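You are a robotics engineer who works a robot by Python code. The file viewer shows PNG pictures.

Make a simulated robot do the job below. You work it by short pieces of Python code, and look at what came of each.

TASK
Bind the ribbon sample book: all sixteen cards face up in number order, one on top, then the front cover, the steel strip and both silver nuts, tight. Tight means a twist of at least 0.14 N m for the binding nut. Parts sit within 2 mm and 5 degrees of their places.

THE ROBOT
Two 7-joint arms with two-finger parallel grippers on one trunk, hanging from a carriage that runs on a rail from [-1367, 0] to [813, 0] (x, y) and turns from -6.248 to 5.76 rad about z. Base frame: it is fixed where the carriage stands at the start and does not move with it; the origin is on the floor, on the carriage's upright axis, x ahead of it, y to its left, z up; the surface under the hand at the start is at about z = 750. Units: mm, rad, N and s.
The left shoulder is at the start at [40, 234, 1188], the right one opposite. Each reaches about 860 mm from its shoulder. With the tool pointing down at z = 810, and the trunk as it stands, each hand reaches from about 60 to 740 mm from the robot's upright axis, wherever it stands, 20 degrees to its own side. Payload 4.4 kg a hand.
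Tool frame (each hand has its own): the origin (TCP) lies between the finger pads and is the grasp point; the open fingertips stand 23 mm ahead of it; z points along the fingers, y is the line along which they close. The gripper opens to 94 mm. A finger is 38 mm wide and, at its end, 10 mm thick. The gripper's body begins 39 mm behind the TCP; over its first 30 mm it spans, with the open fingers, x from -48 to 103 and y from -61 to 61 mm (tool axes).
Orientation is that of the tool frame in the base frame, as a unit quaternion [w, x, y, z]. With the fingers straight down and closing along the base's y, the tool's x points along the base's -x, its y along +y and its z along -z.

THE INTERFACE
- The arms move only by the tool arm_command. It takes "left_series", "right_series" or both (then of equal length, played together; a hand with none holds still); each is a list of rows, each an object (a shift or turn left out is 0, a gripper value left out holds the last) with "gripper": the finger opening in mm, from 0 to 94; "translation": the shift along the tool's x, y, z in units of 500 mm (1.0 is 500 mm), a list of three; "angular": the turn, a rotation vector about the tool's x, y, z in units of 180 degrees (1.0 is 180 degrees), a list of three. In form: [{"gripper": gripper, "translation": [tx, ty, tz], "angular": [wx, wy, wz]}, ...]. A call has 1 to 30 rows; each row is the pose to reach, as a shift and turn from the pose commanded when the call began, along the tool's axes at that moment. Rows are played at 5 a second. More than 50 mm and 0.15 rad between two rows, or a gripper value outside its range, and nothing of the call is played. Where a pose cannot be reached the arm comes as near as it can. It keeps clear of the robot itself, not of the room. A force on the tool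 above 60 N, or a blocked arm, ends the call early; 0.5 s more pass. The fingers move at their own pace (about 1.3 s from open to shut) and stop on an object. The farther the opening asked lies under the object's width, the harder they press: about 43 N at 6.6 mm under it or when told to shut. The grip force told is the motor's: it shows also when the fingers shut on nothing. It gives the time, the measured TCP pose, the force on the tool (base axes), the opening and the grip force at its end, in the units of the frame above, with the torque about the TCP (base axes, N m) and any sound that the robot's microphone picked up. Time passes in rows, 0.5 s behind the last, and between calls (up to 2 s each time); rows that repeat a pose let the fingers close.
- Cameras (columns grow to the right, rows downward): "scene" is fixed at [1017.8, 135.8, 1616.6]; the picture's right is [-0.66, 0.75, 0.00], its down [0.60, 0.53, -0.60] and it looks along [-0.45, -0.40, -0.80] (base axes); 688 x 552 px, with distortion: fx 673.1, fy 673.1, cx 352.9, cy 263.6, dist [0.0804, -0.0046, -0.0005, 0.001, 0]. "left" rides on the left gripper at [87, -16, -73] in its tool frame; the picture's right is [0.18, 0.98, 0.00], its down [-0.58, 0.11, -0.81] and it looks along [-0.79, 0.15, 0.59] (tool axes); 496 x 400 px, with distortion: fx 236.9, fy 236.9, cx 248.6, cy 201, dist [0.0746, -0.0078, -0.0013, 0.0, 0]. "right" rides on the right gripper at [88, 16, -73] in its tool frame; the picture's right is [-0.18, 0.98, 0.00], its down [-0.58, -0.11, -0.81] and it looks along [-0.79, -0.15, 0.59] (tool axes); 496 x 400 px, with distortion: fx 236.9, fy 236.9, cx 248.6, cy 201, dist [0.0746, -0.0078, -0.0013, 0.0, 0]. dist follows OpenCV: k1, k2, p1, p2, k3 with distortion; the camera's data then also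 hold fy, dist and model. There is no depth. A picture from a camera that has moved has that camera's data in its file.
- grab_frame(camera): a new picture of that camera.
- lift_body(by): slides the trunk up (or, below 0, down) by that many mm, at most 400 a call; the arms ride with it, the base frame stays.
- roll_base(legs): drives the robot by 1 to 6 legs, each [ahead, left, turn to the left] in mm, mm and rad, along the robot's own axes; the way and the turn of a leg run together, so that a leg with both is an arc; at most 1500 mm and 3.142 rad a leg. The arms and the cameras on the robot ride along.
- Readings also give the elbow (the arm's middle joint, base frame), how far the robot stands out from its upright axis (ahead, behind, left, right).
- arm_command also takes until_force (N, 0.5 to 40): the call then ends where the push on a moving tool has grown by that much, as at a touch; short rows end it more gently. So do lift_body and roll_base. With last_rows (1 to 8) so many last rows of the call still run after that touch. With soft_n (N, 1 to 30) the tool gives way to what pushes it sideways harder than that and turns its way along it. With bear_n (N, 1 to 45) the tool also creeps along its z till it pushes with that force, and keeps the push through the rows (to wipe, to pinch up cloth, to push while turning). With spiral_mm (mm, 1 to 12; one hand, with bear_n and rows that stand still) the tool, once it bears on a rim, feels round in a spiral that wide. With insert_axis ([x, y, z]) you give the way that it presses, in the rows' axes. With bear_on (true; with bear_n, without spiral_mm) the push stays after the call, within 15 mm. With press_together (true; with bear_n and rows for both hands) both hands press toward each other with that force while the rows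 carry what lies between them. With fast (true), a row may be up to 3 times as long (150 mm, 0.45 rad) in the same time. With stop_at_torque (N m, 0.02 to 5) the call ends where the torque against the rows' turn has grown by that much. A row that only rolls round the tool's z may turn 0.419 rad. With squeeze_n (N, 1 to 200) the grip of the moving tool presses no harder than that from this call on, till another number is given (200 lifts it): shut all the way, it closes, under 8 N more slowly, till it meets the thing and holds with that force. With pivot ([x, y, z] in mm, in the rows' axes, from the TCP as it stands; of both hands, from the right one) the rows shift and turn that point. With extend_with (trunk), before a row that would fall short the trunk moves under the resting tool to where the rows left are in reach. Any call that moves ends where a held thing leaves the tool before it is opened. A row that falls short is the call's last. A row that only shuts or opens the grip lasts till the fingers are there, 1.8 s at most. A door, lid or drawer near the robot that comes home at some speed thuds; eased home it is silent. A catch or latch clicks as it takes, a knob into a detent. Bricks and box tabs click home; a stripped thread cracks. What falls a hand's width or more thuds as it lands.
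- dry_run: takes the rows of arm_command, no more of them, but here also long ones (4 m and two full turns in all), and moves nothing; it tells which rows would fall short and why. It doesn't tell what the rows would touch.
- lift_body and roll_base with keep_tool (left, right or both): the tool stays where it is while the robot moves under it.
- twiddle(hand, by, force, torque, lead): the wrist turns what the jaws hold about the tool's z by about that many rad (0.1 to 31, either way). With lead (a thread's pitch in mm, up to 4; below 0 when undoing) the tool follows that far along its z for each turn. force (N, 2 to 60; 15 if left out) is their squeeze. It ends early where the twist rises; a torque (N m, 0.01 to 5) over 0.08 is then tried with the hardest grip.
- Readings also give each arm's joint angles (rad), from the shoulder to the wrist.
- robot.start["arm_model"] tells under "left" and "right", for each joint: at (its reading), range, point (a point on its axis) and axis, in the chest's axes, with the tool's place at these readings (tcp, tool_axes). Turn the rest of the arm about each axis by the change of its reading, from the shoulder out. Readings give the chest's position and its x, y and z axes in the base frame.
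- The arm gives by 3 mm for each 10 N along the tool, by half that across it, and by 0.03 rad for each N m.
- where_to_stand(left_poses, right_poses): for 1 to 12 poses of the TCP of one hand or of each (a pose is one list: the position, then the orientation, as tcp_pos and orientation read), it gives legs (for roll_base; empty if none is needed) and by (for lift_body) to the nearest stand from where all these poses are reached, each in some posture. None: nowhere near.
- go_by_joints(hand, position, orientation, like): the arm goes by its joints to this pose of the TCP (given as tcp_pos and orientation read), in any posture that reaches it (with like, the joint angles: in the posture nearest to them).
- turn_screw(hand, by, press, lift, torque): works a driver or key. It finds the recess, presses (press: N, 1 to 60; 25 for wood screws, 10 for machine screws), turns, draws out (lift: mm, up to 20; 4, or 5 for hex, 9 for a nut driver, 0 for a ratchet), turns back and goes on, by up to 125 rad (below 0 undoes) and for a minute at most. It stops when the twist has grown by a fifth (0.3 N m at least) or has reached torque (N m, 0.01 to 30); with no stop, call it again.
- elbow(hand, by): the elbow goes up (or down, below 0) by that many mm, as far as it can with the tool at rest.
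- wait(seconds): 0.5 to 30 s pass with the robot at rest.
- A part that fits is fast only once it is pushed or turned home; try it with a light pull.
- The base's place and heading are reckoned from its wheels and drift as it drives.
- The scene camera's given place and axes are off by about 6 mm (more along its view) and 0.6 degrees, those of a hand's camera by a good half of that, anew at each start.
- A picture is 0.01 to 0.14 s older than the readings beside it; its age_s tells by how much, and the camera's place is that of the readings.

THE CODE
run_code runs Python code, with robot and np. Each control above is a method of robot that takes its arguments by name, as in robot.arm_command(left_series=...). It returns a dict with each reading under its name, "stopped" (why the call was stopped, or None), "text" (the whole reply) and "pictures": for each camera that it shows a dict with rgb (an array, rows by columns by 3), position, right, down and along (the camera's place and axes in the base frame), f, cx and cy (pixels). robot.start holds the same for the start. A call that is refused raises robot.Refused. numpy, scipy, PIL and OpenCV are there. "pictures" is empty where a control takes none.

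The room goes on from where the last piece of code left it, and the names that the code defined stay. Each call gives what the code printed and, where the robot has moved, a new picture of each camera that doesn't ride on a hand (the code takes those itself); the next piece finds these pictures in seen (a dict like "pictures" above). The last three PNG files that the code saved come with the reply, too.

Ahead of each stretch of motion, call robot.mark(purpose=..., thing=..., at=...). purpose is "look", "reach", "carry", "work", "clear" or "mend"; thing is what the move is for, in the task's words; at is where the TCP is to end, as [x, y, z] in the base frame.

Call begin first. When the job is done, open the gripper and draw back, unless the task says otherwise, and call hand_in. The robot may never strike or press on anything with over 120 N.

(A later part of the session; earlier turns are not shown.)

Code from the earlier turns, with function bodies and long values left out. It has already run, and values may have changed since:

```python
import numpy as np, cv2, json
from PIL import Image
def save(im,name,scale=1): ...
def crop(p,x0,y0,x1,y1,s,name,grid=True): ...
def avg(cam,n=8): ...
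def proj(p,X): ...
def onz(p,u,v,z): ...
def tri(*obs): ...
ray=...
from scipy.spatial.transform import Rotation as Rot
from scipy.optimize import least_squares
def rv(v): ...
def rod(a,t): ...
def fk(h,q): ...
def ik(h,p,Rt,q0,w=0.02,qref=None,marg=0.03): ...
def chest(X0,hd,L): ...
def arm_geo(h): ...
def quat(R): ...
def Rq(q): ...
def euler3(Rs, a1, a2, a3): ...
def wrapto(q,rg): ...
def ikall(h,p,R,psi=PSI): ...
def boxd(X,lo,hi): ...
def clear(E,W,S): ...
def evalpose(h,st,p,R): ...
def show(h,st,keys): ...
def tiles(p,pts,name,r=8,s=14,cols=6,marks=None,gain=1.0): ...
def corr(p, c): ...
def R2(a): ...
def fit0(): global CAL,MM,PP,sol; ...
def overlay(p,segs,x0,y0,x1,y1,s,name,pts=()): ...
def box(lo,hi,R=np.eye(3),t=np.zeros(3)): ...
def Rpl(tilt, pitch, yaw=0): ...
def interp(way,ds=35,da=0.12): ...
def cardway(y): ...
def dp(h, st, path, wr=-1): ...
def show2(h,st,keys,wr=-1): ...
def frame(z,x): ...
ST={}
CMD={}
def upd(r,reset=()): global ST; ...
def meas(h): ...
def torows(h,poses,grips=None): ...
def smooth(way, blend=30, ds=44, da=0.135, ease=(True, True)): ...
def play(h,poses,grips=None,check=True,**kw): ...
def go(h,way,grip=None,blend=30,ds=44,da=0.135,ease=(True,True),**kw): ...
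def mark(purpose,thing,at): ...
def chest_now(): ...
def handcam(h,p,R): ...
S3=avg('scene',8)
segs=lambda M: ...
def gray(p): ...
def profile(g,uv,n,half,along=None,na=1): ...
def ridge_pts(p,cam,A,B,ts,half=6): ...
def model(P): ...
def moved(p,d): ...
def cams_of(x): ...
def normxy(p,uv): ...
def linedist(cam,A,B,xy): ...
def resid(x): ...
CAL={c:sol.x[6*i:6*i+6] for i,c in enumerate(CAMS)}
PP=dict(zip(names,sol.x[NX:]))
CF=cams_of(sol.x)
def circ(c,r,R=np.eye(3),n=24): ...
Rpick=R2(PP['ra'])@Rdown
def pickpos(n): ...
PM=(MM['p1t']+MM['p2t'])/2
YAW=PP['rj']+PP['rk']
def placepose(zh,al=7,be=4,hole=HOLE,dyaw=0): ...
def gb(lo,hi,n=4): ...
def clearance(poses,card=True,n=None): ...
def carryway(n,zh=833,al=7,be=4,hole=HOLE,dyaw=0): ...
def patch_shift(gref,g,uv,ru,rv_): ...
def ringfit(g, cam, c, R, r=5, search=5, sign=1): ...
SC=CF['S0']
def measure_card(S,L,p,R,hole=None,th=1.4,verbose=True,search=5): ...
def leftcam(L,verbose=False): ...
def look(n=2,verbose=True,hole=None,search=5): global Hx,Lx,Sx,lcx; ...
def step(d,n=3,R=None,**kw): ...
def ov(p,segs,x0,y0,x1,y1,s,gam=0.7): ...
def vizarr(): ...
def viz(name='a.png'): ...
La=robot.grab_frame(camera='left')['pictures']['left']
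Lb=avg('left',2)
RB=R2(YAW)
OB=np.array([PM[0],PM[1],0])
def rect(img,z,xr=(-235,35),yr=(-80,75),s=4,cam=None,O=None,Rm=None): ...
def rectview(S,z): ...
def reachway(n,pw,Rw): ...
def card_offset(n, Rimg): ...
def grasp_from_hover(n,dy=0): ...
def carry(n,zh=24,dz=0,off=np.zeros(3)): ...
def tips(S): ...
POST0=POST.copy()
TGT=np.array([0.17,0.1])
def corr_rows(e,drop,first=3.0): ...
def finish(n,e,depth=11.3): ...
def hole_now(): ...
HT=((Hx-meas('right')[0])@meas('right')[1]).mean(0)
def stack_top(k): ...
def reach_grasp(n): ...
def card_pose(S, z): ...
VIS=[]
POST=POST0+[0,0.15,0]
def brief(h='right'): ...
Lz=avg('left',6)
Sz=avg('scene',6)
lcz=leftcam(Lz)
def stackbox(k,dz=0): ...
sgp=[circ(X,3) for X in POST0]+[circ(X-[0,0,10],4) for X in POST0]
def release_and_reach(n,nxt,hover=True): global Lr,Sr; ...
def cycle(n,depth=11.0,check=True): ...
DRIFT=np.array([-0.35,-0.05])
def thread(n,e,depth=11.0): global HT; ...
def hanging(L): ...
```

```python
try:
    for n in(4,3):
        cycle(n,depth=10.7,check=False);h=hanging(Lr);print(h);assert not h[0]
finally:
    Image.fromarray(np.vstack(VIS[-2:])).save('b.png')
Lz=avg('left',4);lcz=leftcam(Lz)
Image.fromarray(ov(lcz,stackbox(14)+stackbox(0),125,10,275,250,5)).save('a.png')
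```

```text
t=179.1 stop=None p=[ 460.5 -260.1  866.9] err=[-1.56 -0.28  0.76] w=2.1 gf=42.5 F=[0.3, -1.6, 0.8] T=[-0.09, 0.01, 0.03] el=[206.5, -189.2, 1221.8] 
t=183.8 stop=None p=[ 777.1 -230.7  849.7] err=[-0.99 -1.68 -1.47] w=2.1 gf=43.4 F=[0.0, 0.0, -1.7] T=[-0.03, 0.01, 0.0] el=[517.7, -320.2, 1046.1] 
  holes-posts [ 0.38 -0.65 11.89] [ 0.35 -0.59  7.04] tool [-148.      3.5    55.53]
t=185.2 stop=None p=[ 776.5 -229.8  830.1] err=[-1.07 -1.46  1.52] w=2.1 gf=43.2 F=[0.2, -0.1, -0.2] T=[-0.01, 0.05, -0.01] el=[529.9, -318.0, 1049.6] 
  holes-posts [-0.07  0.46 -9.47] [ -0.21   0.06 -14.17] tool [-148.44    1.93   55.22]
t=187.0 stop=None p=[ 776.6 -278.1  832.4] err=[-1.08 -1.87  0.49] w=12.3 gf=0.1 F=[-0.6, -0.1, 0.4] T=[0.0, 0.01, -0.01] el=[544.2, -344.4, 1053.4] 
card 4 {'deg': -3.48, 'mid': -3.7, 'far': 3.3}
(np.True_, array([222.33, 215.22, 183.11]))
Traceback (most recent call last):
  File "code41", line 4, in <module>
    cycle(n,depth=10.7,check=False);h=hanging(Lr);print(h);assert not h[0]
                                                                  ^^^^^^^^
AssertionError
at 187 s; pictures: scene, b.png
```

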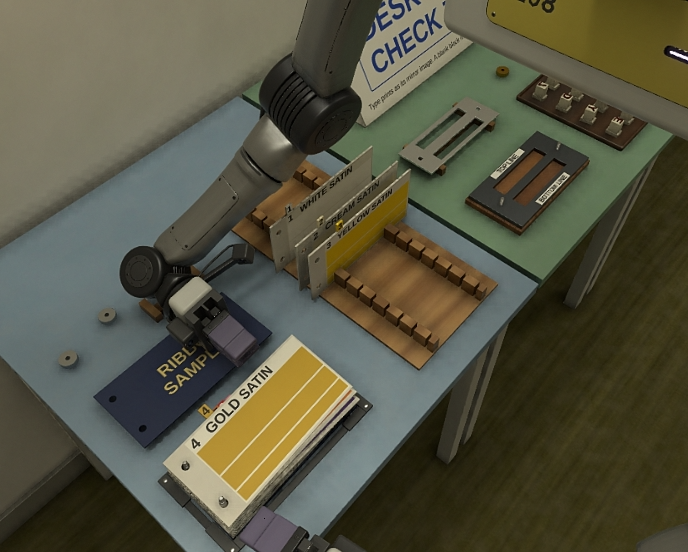

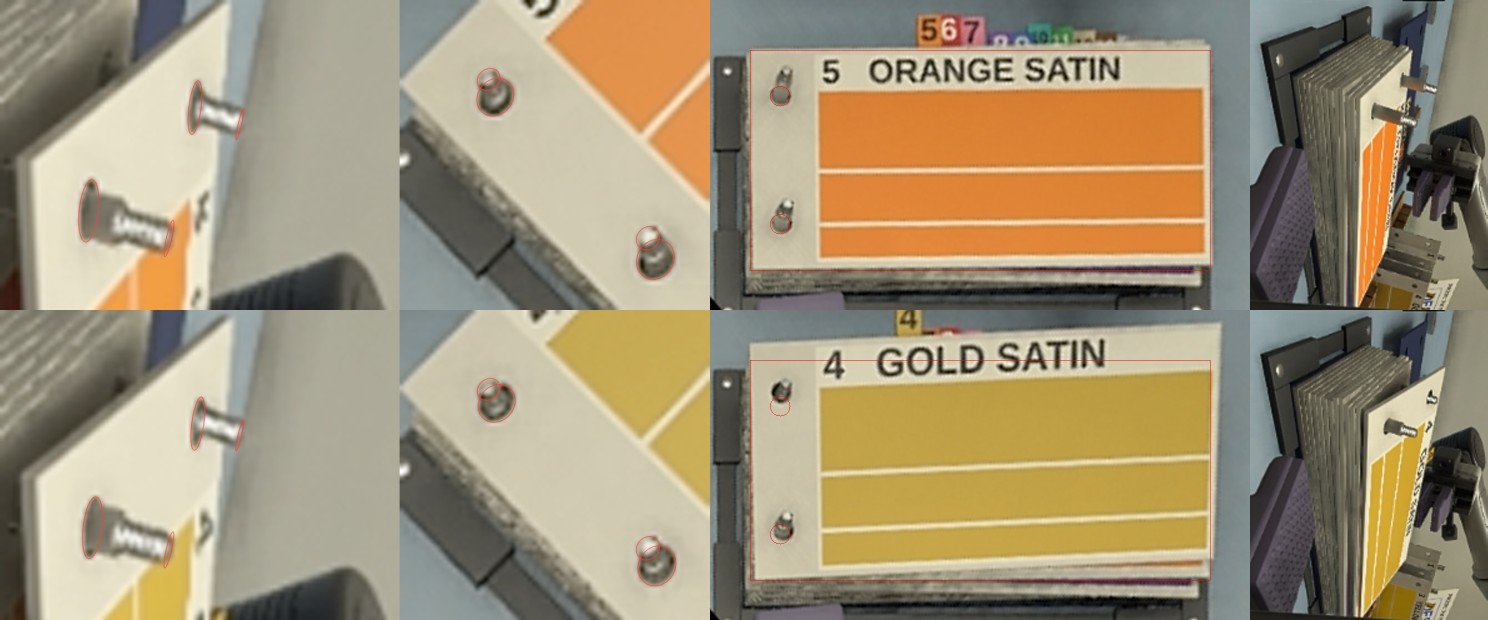

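```python
Lz=avg('left',6);Sz=avg('scene',6);Rz=avg('right',4);lcz=leftcam(Lz)
Image.fromarray(np.hstack([ov(lcz,sgp,185,35,275,135,8),ov(dict(SC,rgb=Sz['rgb']),sgp,160,440,240,540,8)])).save('a.png')
crop(Lz,150,20,290,250,5,'b.png');crop(Sz,150,325,375,545,5,'c.png')
```

```text
at 187 s; pictures: a.png, b.png, c.png
```

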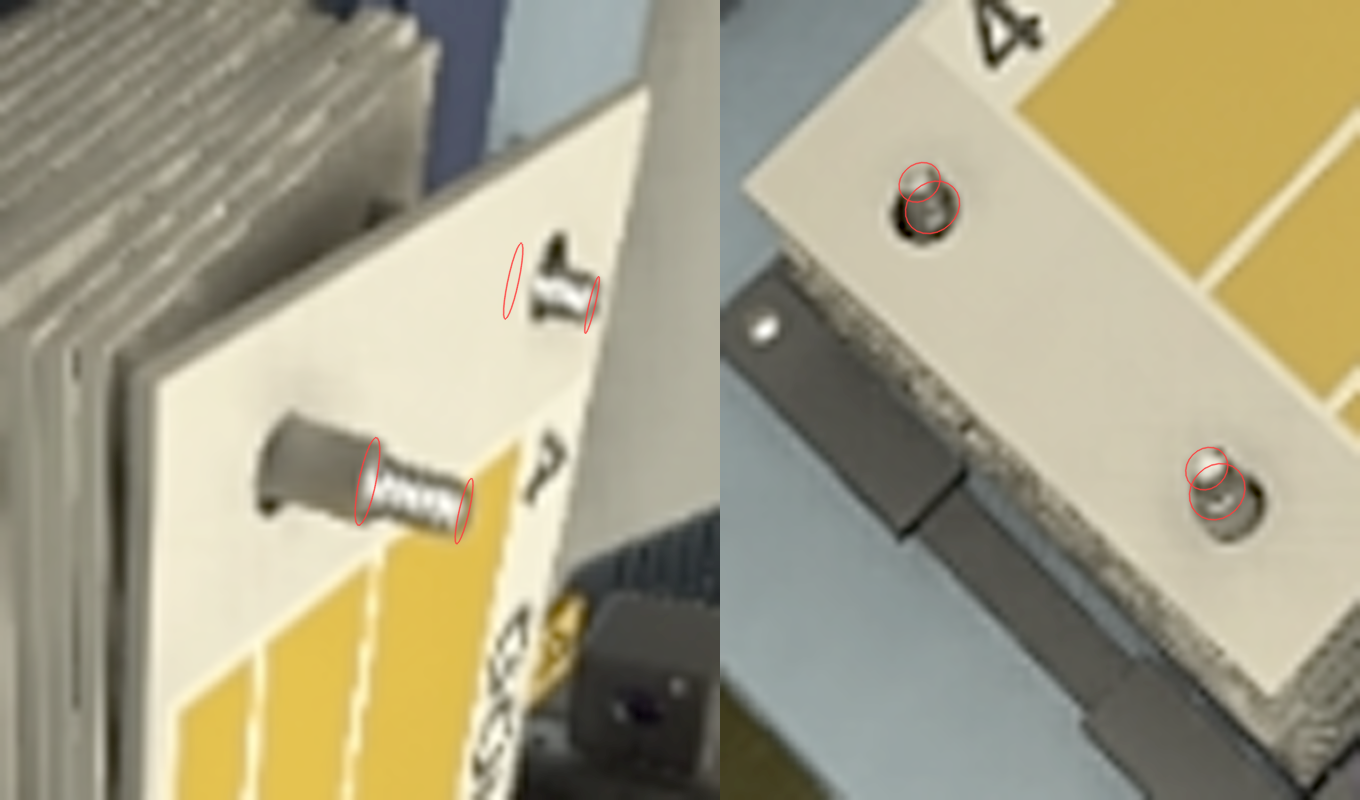

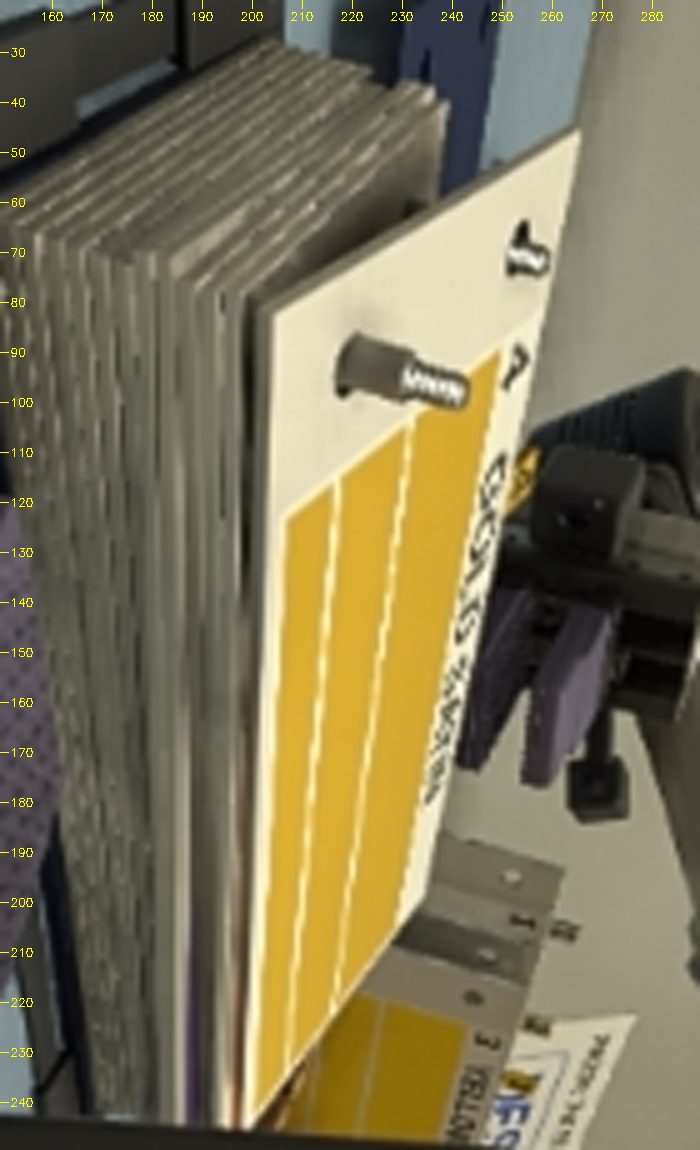

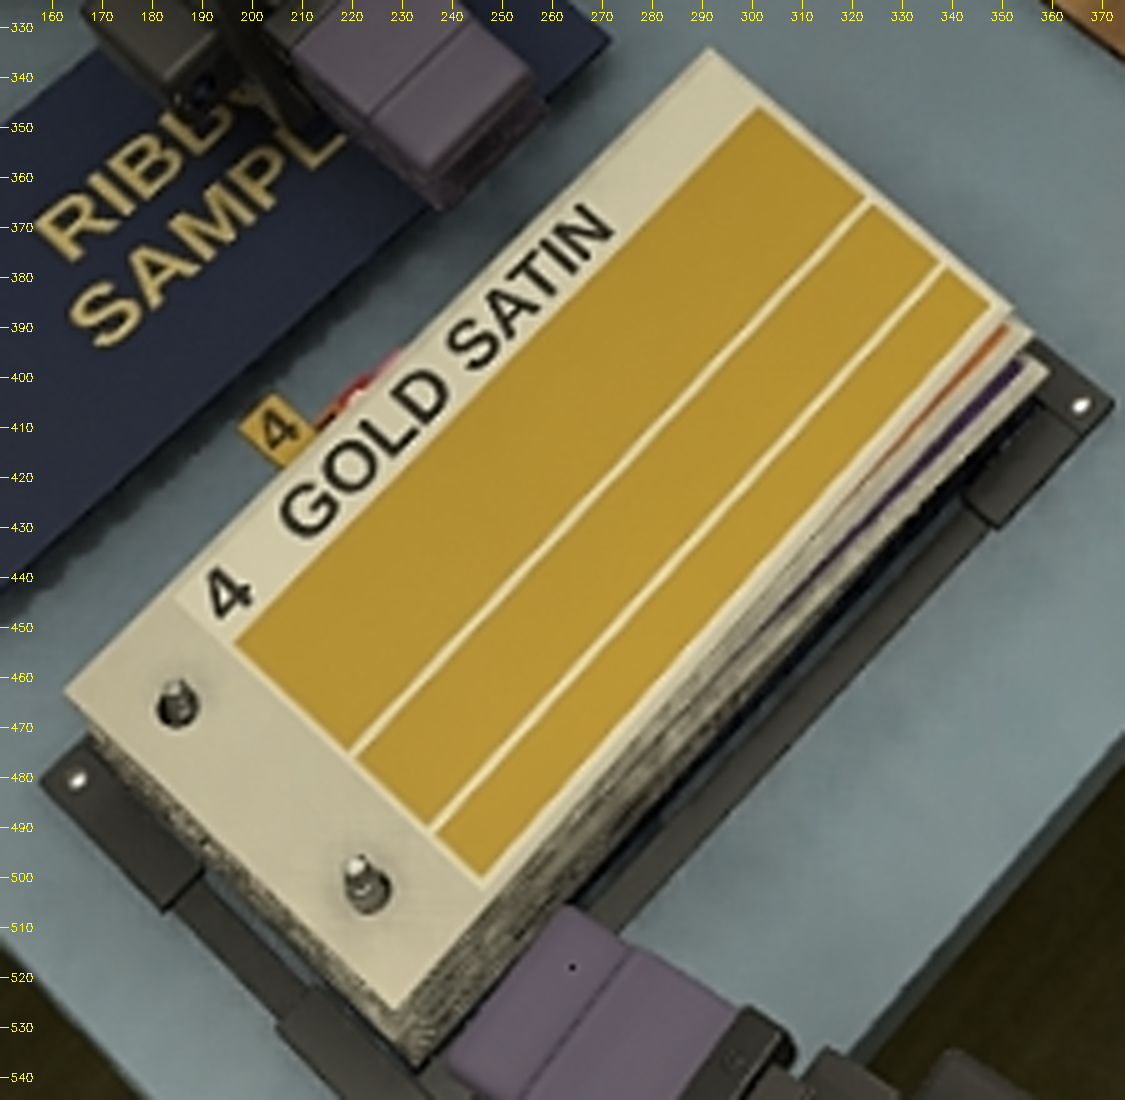

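```python
def fitcard(obs,x0):
    f=lambda x:np.concatenate([proj(c,x[:3]+rv(x[3:])@RB@np.array(l,float))[0]-uv for c,l,uv in obs])
    s=least_squares(f,x0);return s.x[:3],rv(s.x[3:])@RB,s.fun
obs=[(SC,(15,-55,0),(162.3,462.6)),(SC,(-215,-55,0),(291.5,333.8)),(SC,(-215,55,0),(352.3,386)),(SC,(15,55,0),(228.8,526.3)),(lcz,(15,55,0),(204.3,82.6)),(lcz,(15,-55,0),(265.6,45.3)),(lcz,(-215,-55,0),(235,200))]
c4,Rc4,rs=fitcard(obs,np.r_[PM[:2],810,0,0,0]);print(c4,np.degrees(Rot.from_matrix(Rc4@RB.T).as_rotvec()),rs)
print('holes',c4+Rc4@[0,-32,0]-POST[0],c4+Rc4@[0,32,0]-POST[1],'edge at grip',c4+Rc4@[-146,-55,0],'front corners',c4+Rc4@[15,55,-2.9],c4+Rc4@[-215,55,-2.9])
tc=corr(handcam('right',np.zeros(3),np.eye(3)),CAL['right'])
for uv in[(79,244),(411,215)]:print('rail front corner',onz(tc,*uv,-39))
x_=onz(tc,411,215,-39)[0]
for uv in[(47,310),(448,292)]:
    o,d=ray(tc,*uv);print('rail back corner',o+d*(x_-o[0])/d[0])
p,R=meas('right');q=np.array(ST['right_joint angles']);c,Rc=chest_now();P_,R_,pts,axs=fk('right',q);ax6=Rc@axs[5];W=p-162*R[:,2]
Rd=frame(ax6,R[:,2])
sg=box([-25,-47,-60],[25,47,-39],R,p)+box([-25,-47,-97],[25,47,-60],R,p)+[circ(W+s*40*ax6,43,Rd) for s in(-1,1)]+box([-19,-16.2,3],[19,-6.2,23],R,p)+box([-19,6.2,3],[19,16.2,23],R,p)+box([-19,-21,-39],[19,-6.2,3],R,p)
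print('drum axis',ax6,'W',W)
Image.fromarray(ov(lcz,sg,215,85,315,200,9)).save('a.png');Image.fromarray(ov(dict(SC,rgb=Sz['rgb']),sg,110,235,275,380,7)).save('b.png')
```

```text
[ 924.5  -175.48  810.02] [-11.9   -0.2    2.57] [-0.36  0.08  0.07 -0.55  0.54 -0.3  -0.33  0.64 -0.04  0.01  0.03  0.31 -0.38 -0.45]
holes [ 1.63  1.35 -5.77] [ -1.19  -0.06 -18.97] edge at grip [ 780.69 -234.92  821.35] front corners [ 937.42 -121.71  795.84] [ 707.6  -130.64  795.81]
rail front corner [ 22.24 -51.37 -39.  ]
rail front corner [ 22.64  50.37 -39.  ]
rail back corner [ 22.64 -50.67 -59.04]
rail back corner [ 22.64  50.21 -58.7 ]
drum axis [-0.61 -0.06 -0.79] W [ 776.61 -439.66  844.33]
at 187 s; pictures: a.png, b.png
```

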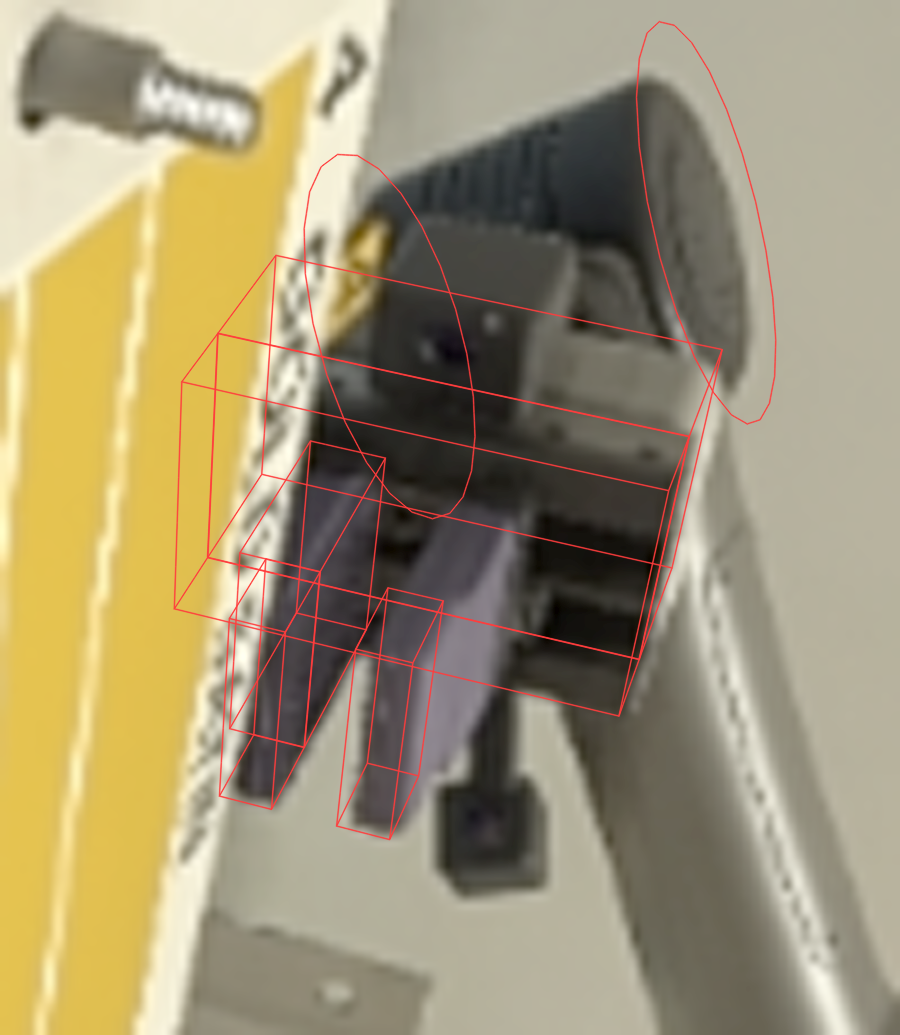

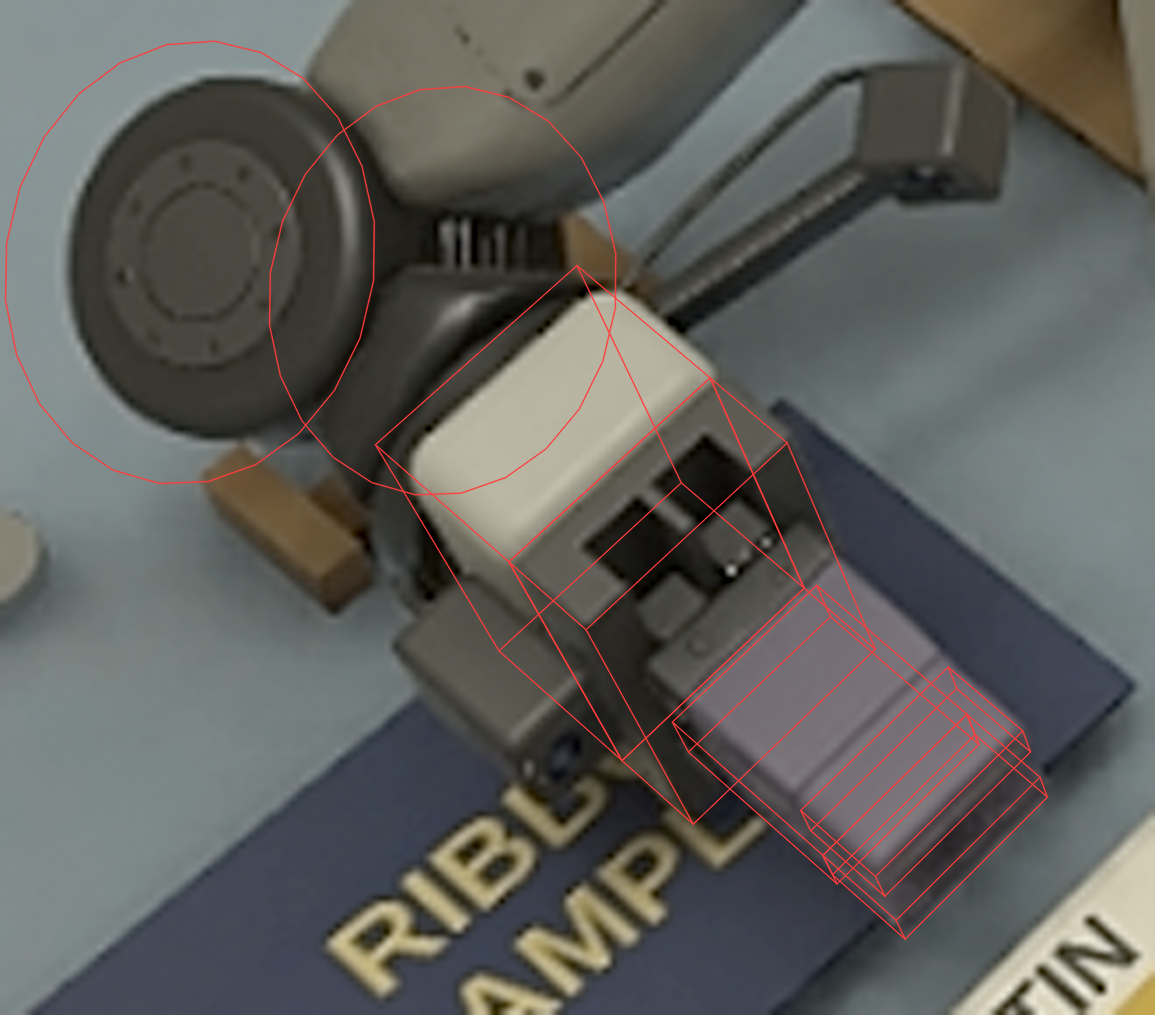

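```python
TH=3.27
Rg=np.c_[-Rc4[:,0],Rc4[:,2],Rc4[:,1]];pg=c4+Rc4@[-146,-58,-1.45]+[1,1.5,-1.8]
mark('mend','card 4',pg)
poses,_=smooth([CMD['right'],(pg-Rg[:,2]*30,Rg),(pg,Rg)],8,ds=14,da=0.07)
r=play('right',poses,until_force=5);brief()
Lx=avg('left',2);Rx=avg('right',2)
Image.fromarray(np.hstack([cv2.resize(Lx['rgb'][20:250,150:300],None,fx=4,fy=4,interpolation=cv2.INTER_CUBIC),cv2.resize(Rx['rgb'][:230,140:330],None,fx=4,fy=4,interpolation=cv2.INTER_CUBIC)])).save('a.png')
```

```text
t=189.5 stop=None p=[ 780.8 -238.3  819.7] err=[-1.02 -1.65  0.95] w=12.3 gf=0.1 F=[-0.5, -0.2, -0.4] T=[-0.01, 0.03, 0.02] el=[537.1, -333.3, 1049.5]
at 189 s; pictures: scene, a.png
```

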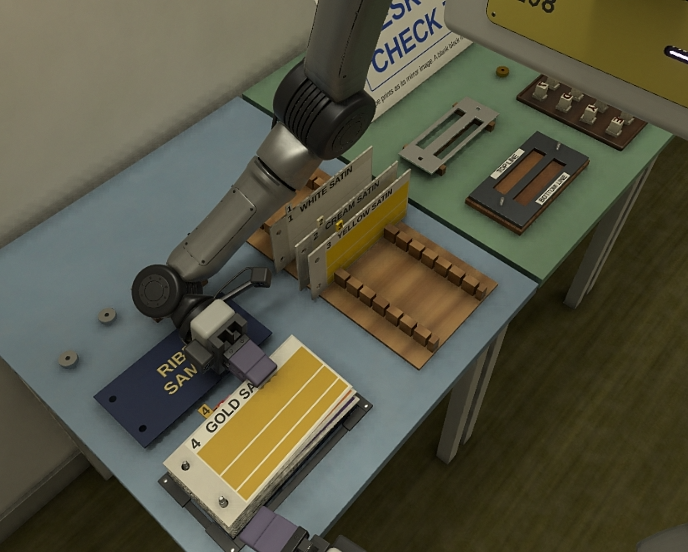

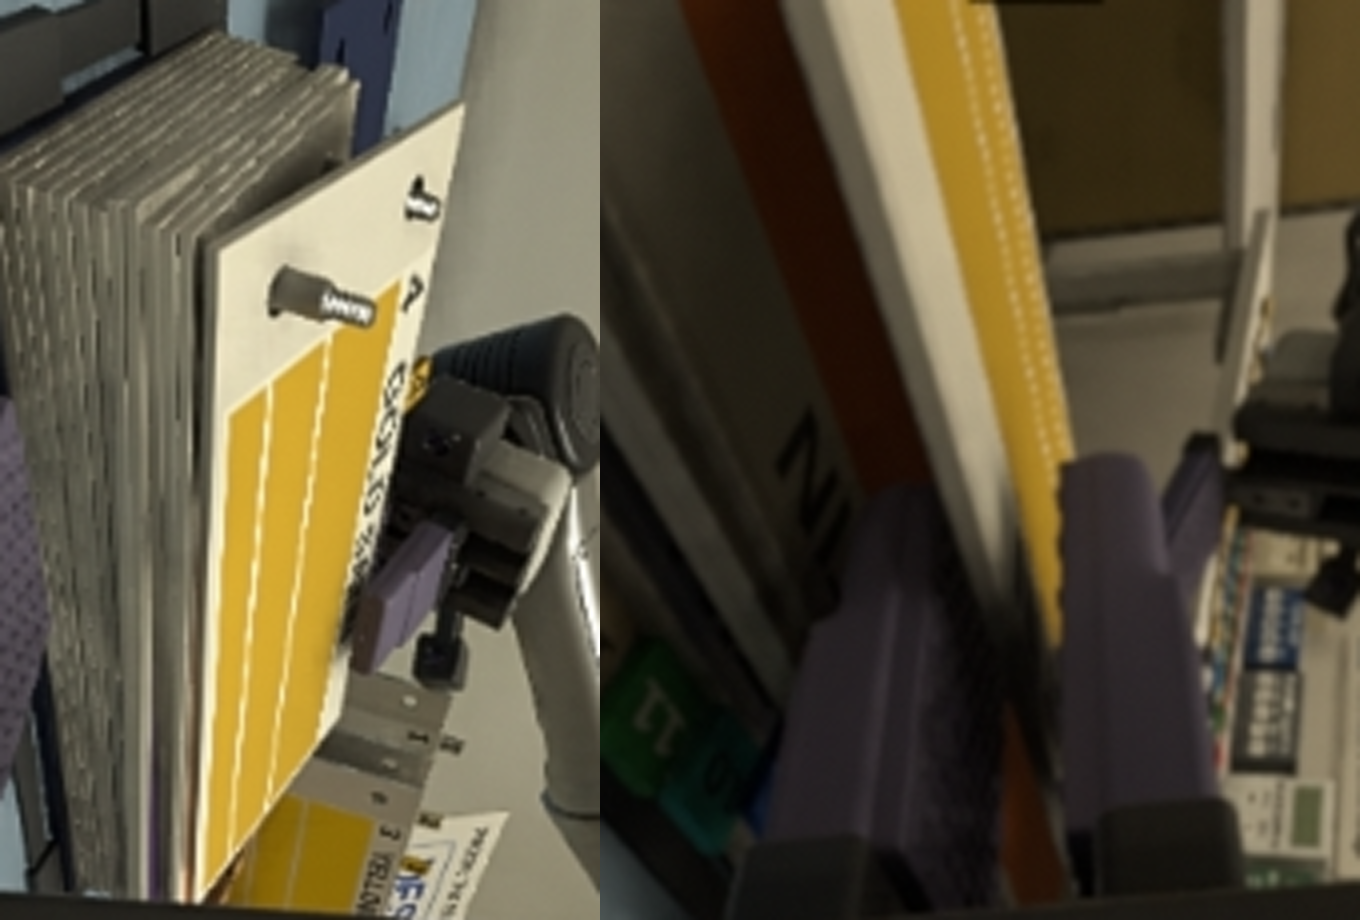

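```python
play('right',[CMD['right']],[0],check=False);brief()
def setHC():
    global HC
    p0,R0=CMD['right'];HC=(Hx-p0)@R0     # both holes (top face) in the commanded tool frame
def look2(search=2.5):
    global Sx,Lx,Hx,lcx
    Sx=avg('scene',2);Lx=avg('left',2);p,R=CMD['right']
    Hx,vis,lcx=measure_card(Sx,Lx,p,R,hole=HC.mean(0)-[0,1.4,0],verbose=False,search=search)
    e=Hx-POST;print('  holes-posts',e[0],e[1]);setHC();return e
Hx=np.array([c4+Rc4@[0,-32,0],c4+Rc4@[0,32,0]]);setHC();e=look2()
def pose_for(al,be,zfar,dyaw=0):
    R=Rpl(al,be,YAW+dyaw);n=R[:,1];mid=POST.mean(0)+1.45*n*[1,1,0]
    p=mid-R@HC.mean(0);p[2]=zfar-(R@HC[0])[2];return p,R
def moveto(p,R,n=4,**kw): return step(p-CMD['right'][0],n,R=R,**kw)
p1,R1_=pose_for(3,5,817.3);print(p1)
r=moveto(p1,R1_,4,until_force=6);brief();e=look2();viz()
```

```text
t=190.4 stop=None p=[ 780.7 -238.1  819.8] err=[-1.12 -1.45  1.05] w=2.1 gf=42.8 F=[-0.1, 0.2, -0.2] T=[0.0, -0.03, 0.01] el=[537.1, -333.3, 1049.5] 
  holes-posts [ 1.78  1.79 -5.69] [ -1.07  -0.32 -19.03]
[ 779.23 -231.42  823.98]
t=191.6 stop=None p=[ 778.7 -234.4  824.5] err=[-0.53 -2.98  0.52] w=2.1 gf=43.1 F=[-0.5, -0.5, -0.3] T=[-0.04, 0.03, 0.04] el=[539.5, -323.2, 1048.8] 
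  holes-posts [-0.2   0.25 -5.08] [ -0.55   0.76 -10.91]
at 192 s; pictures: scene, a.png
```

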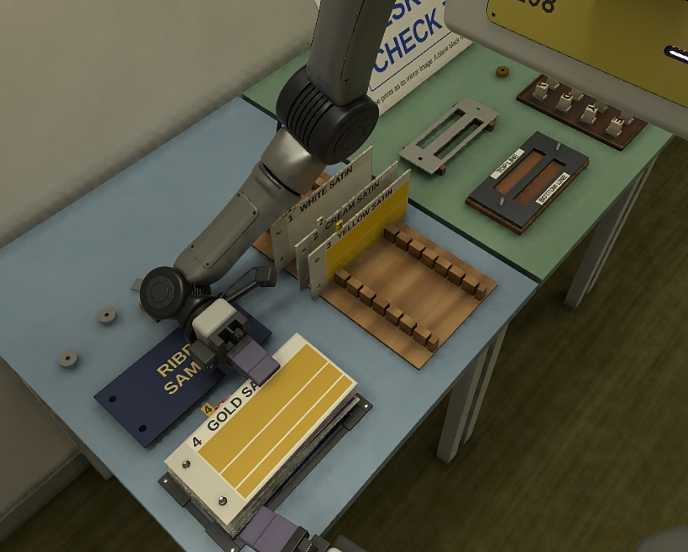

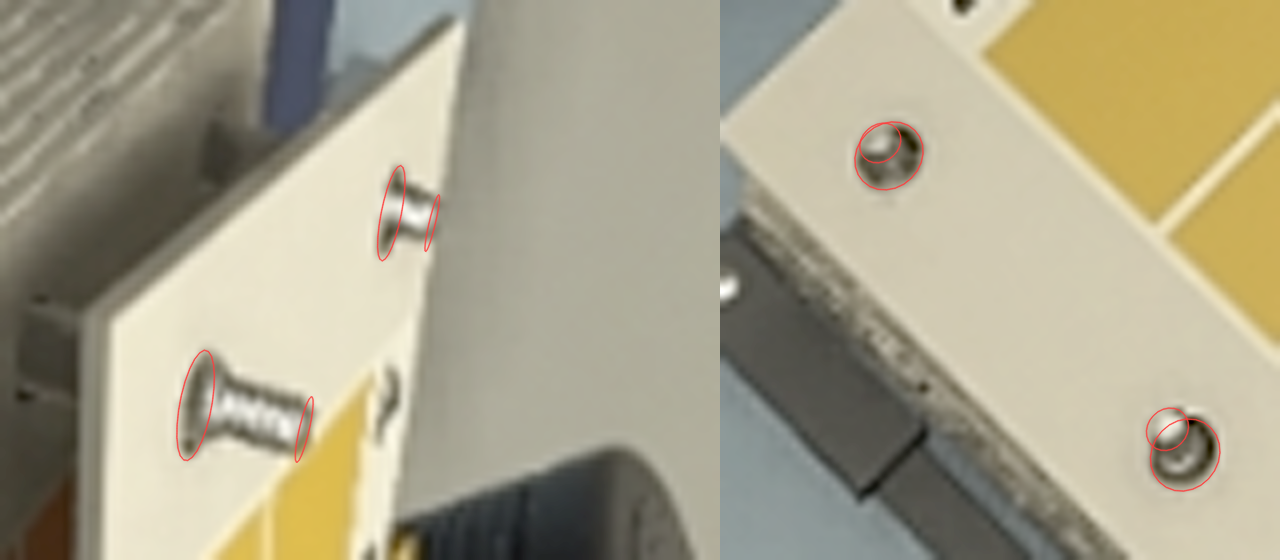

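```python
pa,Ra_=pose_for(3,5,812.6);pb,Rb_=pose_for(0.8,9,812.2);p0,R0_=CMD['right']
poses=[((p0+pa)/2+[0.1,-0.1,0],Ra_),(pa,Ra_)]+interp([(pa,Ra_),(pb,Rb_)],5,0.03)[1:]
r=play('right',poses,check=False,until_force=5);brief();e=look2();viz();print(pb)
```

```text
t=193.0 stop=None p=[ 779.  -233.3  816.1] err=[-0.42 -1.88  1.07] w=2.1 gf=43.5 F=[0.9, -0.4, -1.5] T=[0.01, 0.04, -0.01] el=[534.0, -321.3, 1048.3] 
  holes-posts [  1.02   0.36 -10.69] [  0.46  -0.91 -20.8 ]
[ 779.42 -231.42  815.03]
at 193 s; pictures: scene, a.png
```

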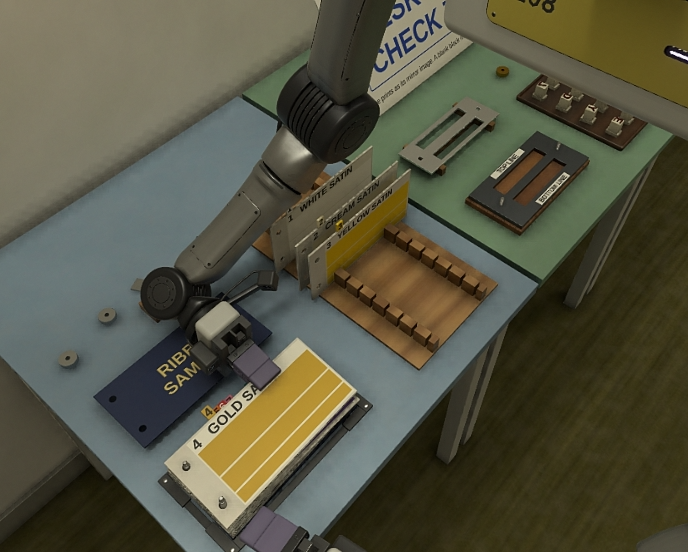

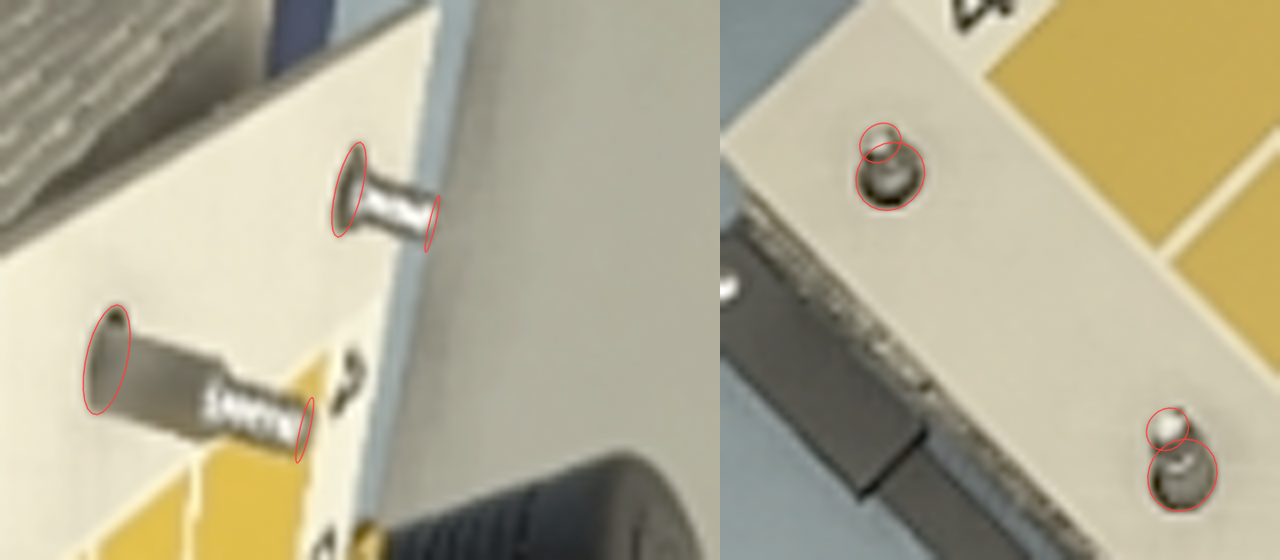

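```python
def release_level(n,dist=36,w=12.5,rise=1.0):
    global Lr,Sr
    p0,R0=CMD['right'];d=RB@[0,-dist,rise]
    mark('clear',f'card {n}',p0+d)
    play('right',[(p0,R0)]+[(p0+d*f,R0) for f in(0.15,0.5,0.85,1)],[w]*5,check=False);brief()
    Lr=avg('left',2);Sr=avg('scene',2);print(card_pose(Sr,stack_top(17-n)))
    Image.fromarray(np.hstack([rectview(Sr,stack_top(17-n)),cv2.resize(Lr['rgb'][:248,110:300],None,fx=2.5,fy=2.5,interpolation=cv2.INTER_CUBIC)])).save('b.png')
release_level(4)
```

```text
t=194.8 stop=None p=[ 777.2 -270.3  816.7] err=[-2.   -2.88  0.67] w=12.4 gf=0.1 F=[0.0, -0.6, 0.4] T=[0.0, -0.02, 0.04] el=[543.0, -341.1, 1055.7] 
{'deg': 1.69, 'mid': -3.7, 'far': -7.1}
at 195 s; pictures: scene, b.png
```

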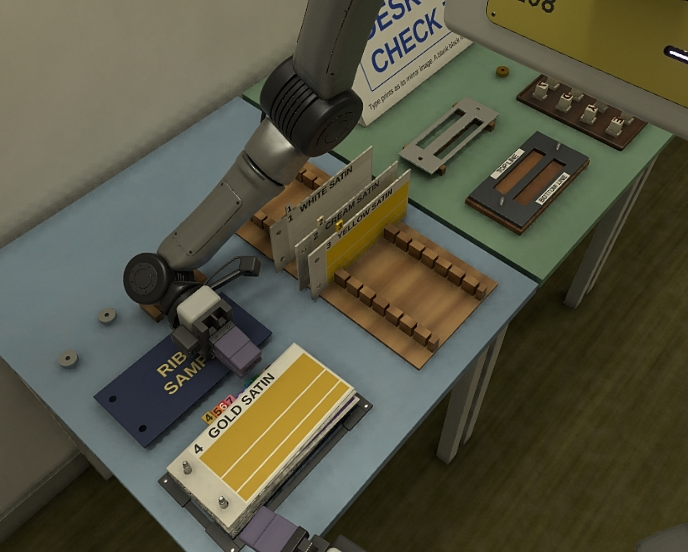

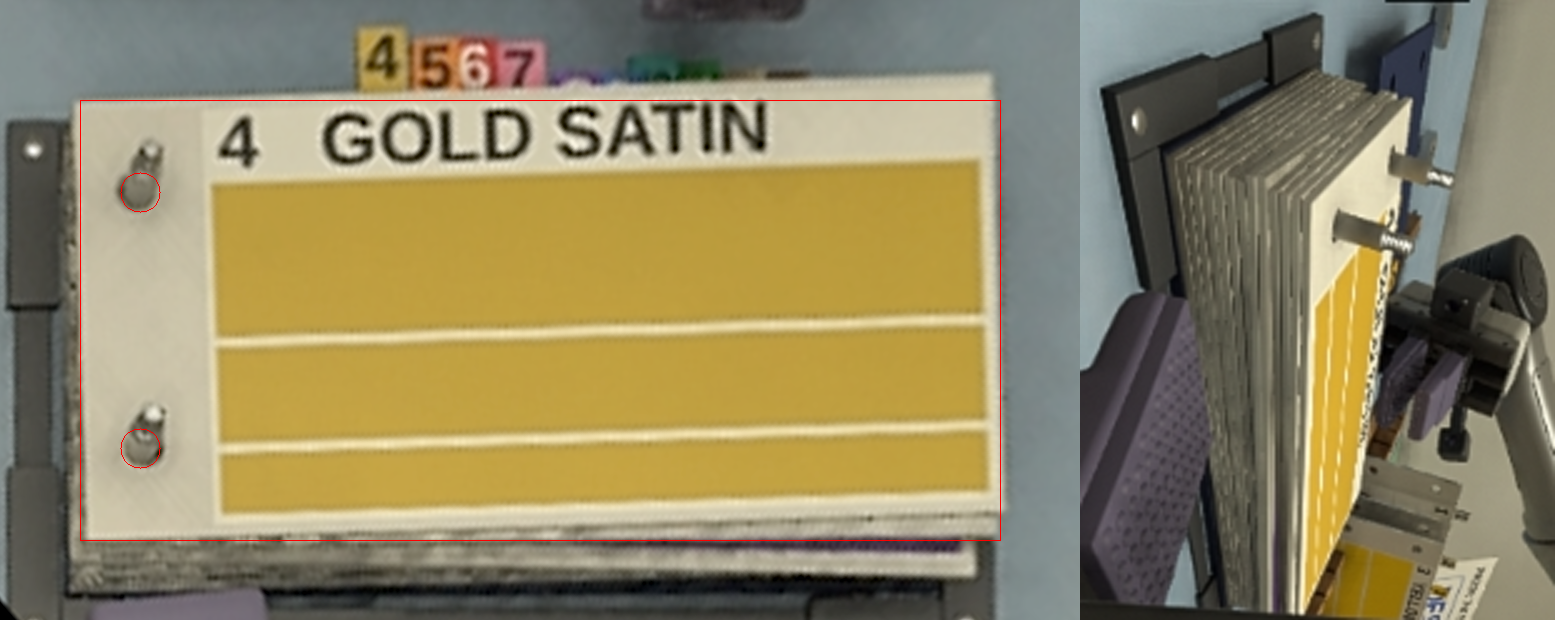

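```python
reach_grasp(3)
HC=np.array([[-147.2,3.6,22.0],[-147.0,3.6,86.0]])
def carry2(n,ph,Rh,pre):
    p0=CMD['right'][0];ex=R2(PP['ra'])@[1,0,0]
    way=[(p0+[0,0,45],Rpick),(p0+ex*270+[0,0,85],Rpick),(ph+[0,0,45],pre),(ph+[0,0,22],Rh),(ph,Rh)]
    poses,idx=smooth([CMD['right']]+way,22)
    c_=clearance(poses);assert c_[:-4,0].min()>12 and c_[:,1].min()>12 and c_[:,2].min()>15 and c_[:,3].min()>12,c_.round()
    mark('carry',f'card {n}',ph-[0,0,25]);play('right',poses);brief()
ph,Rh=pose_for(3,5,836);print(ph)
carry2(3,ph,Rh,Rpl(3,7,YAW));e=look2(5);viz()
```

```text
t=199.9 stop=None p=[ 461.9 -287.8  864.8] err=[-0.04 -1.94 -1.34] w=2.4 gf=43.1 F=[-0.4, 0.4, 0.6] T=[0.01, -0.01, 0.06] el=[206.8, -205.6, 1220.2] 
[ 777.18 -229.19  842.04]
t=204.8 stop=None p=[ 775.8 -230.1  842.1] err=[-1.38 -0.91  0.06] w=2.3 gf=43.4 F=[0.5, 0.3, -1.1] T=[0.0, 0.03, 0.02] el=[520.7, -311.2, 1047.6] 
  holes-posts [ 0.61 -0.96 13.21] [ 0.59 -0.94  7.44]
at 205 s; pictures: scene, a.png
```

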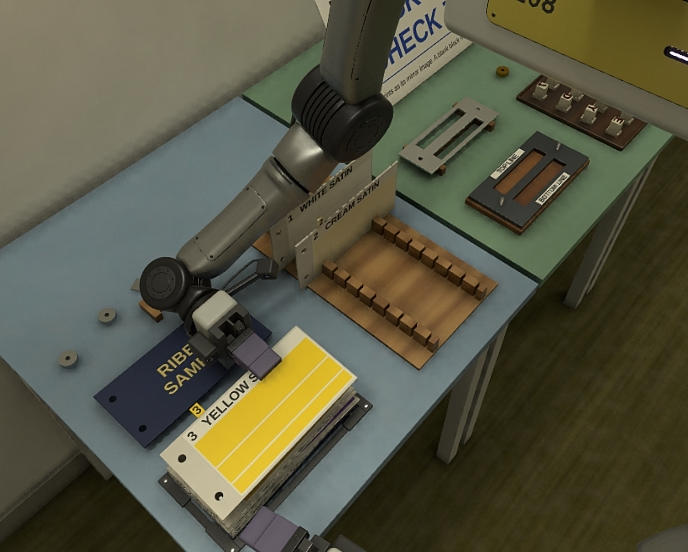

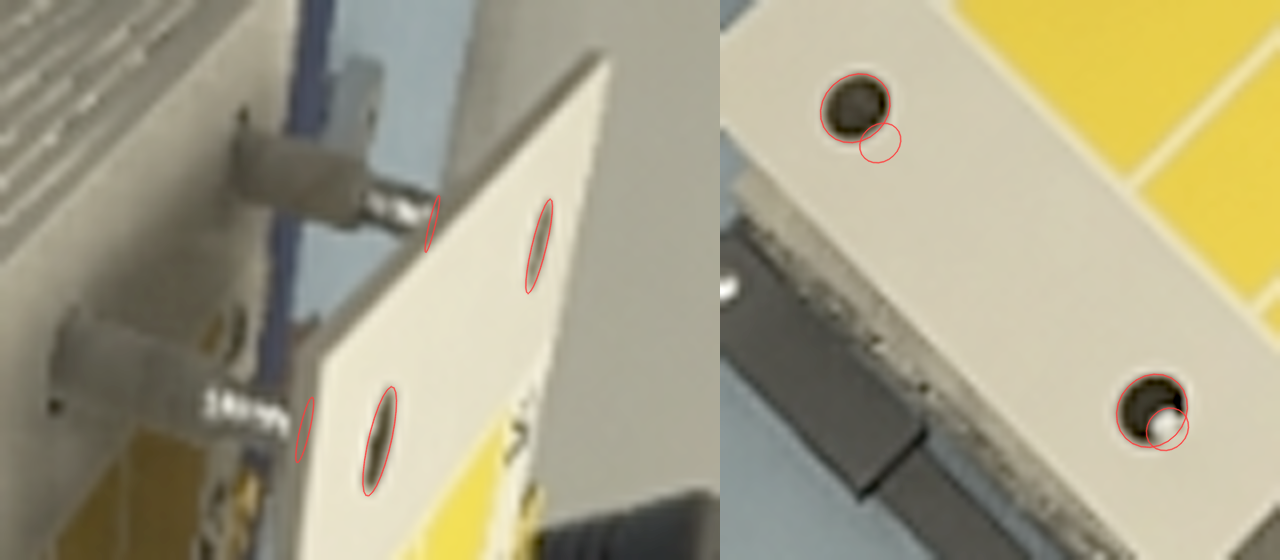

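```python
p0,R0_=CMD['right'];pa,Ra_=pose_for(3,5,813.0);pb,Rb_=pose_for(0.5,7.8,813.3);pa+=[-0.3,-0.1,0];pb+=[-0.7,0,0]
poses=[(np.r_[pa[:2]+[0.3,0.1],p0[2]-3],Ra_),(np.r_[pa[:2],(p0[2]+pa[2])/2],Ra_),(pa,Ra_)]+interp([(pa,Ra_),(pb,Rb_)],5,0.03)[1:]
r=play('right',poses,check=False,until_force=5);brief();e=look2();viz()
if r['stopped'] is None and e[0,2]<-8.3 and np.abs(e[:,:2]).max()<1.3: release_level(3,w=7.5)
```

```text
t=206.7 stop=None p=[ 775.8 -229.2  816. ] err=[ 0.15 -1.3   1.67] w=2.3 gf=43.2 F=[0.2, -0.5, 0.1] T=[-0.01, 0.02, 0.08] el=[530.8, -312.0, 1046.5] 
  holes-posts [-0.56 -0.11 -8.87] [ -0.46  -0.83 -17.91]
t=208.4 stop=None p=[ 775.3 -266.5  815.3] err=[-0.13 -2.6  -0.03] w=6.7 gf=0.2 F=[0.4, 0.5, 0.2] T=[0.0, -0.01, -0.02] el=[544.4, -335.7, 1054.9] 
{'deg': 1.72, 'mid': -3.7, 'far': -7.1}
at 208 s; pictures: scene, a.png, b.png
```

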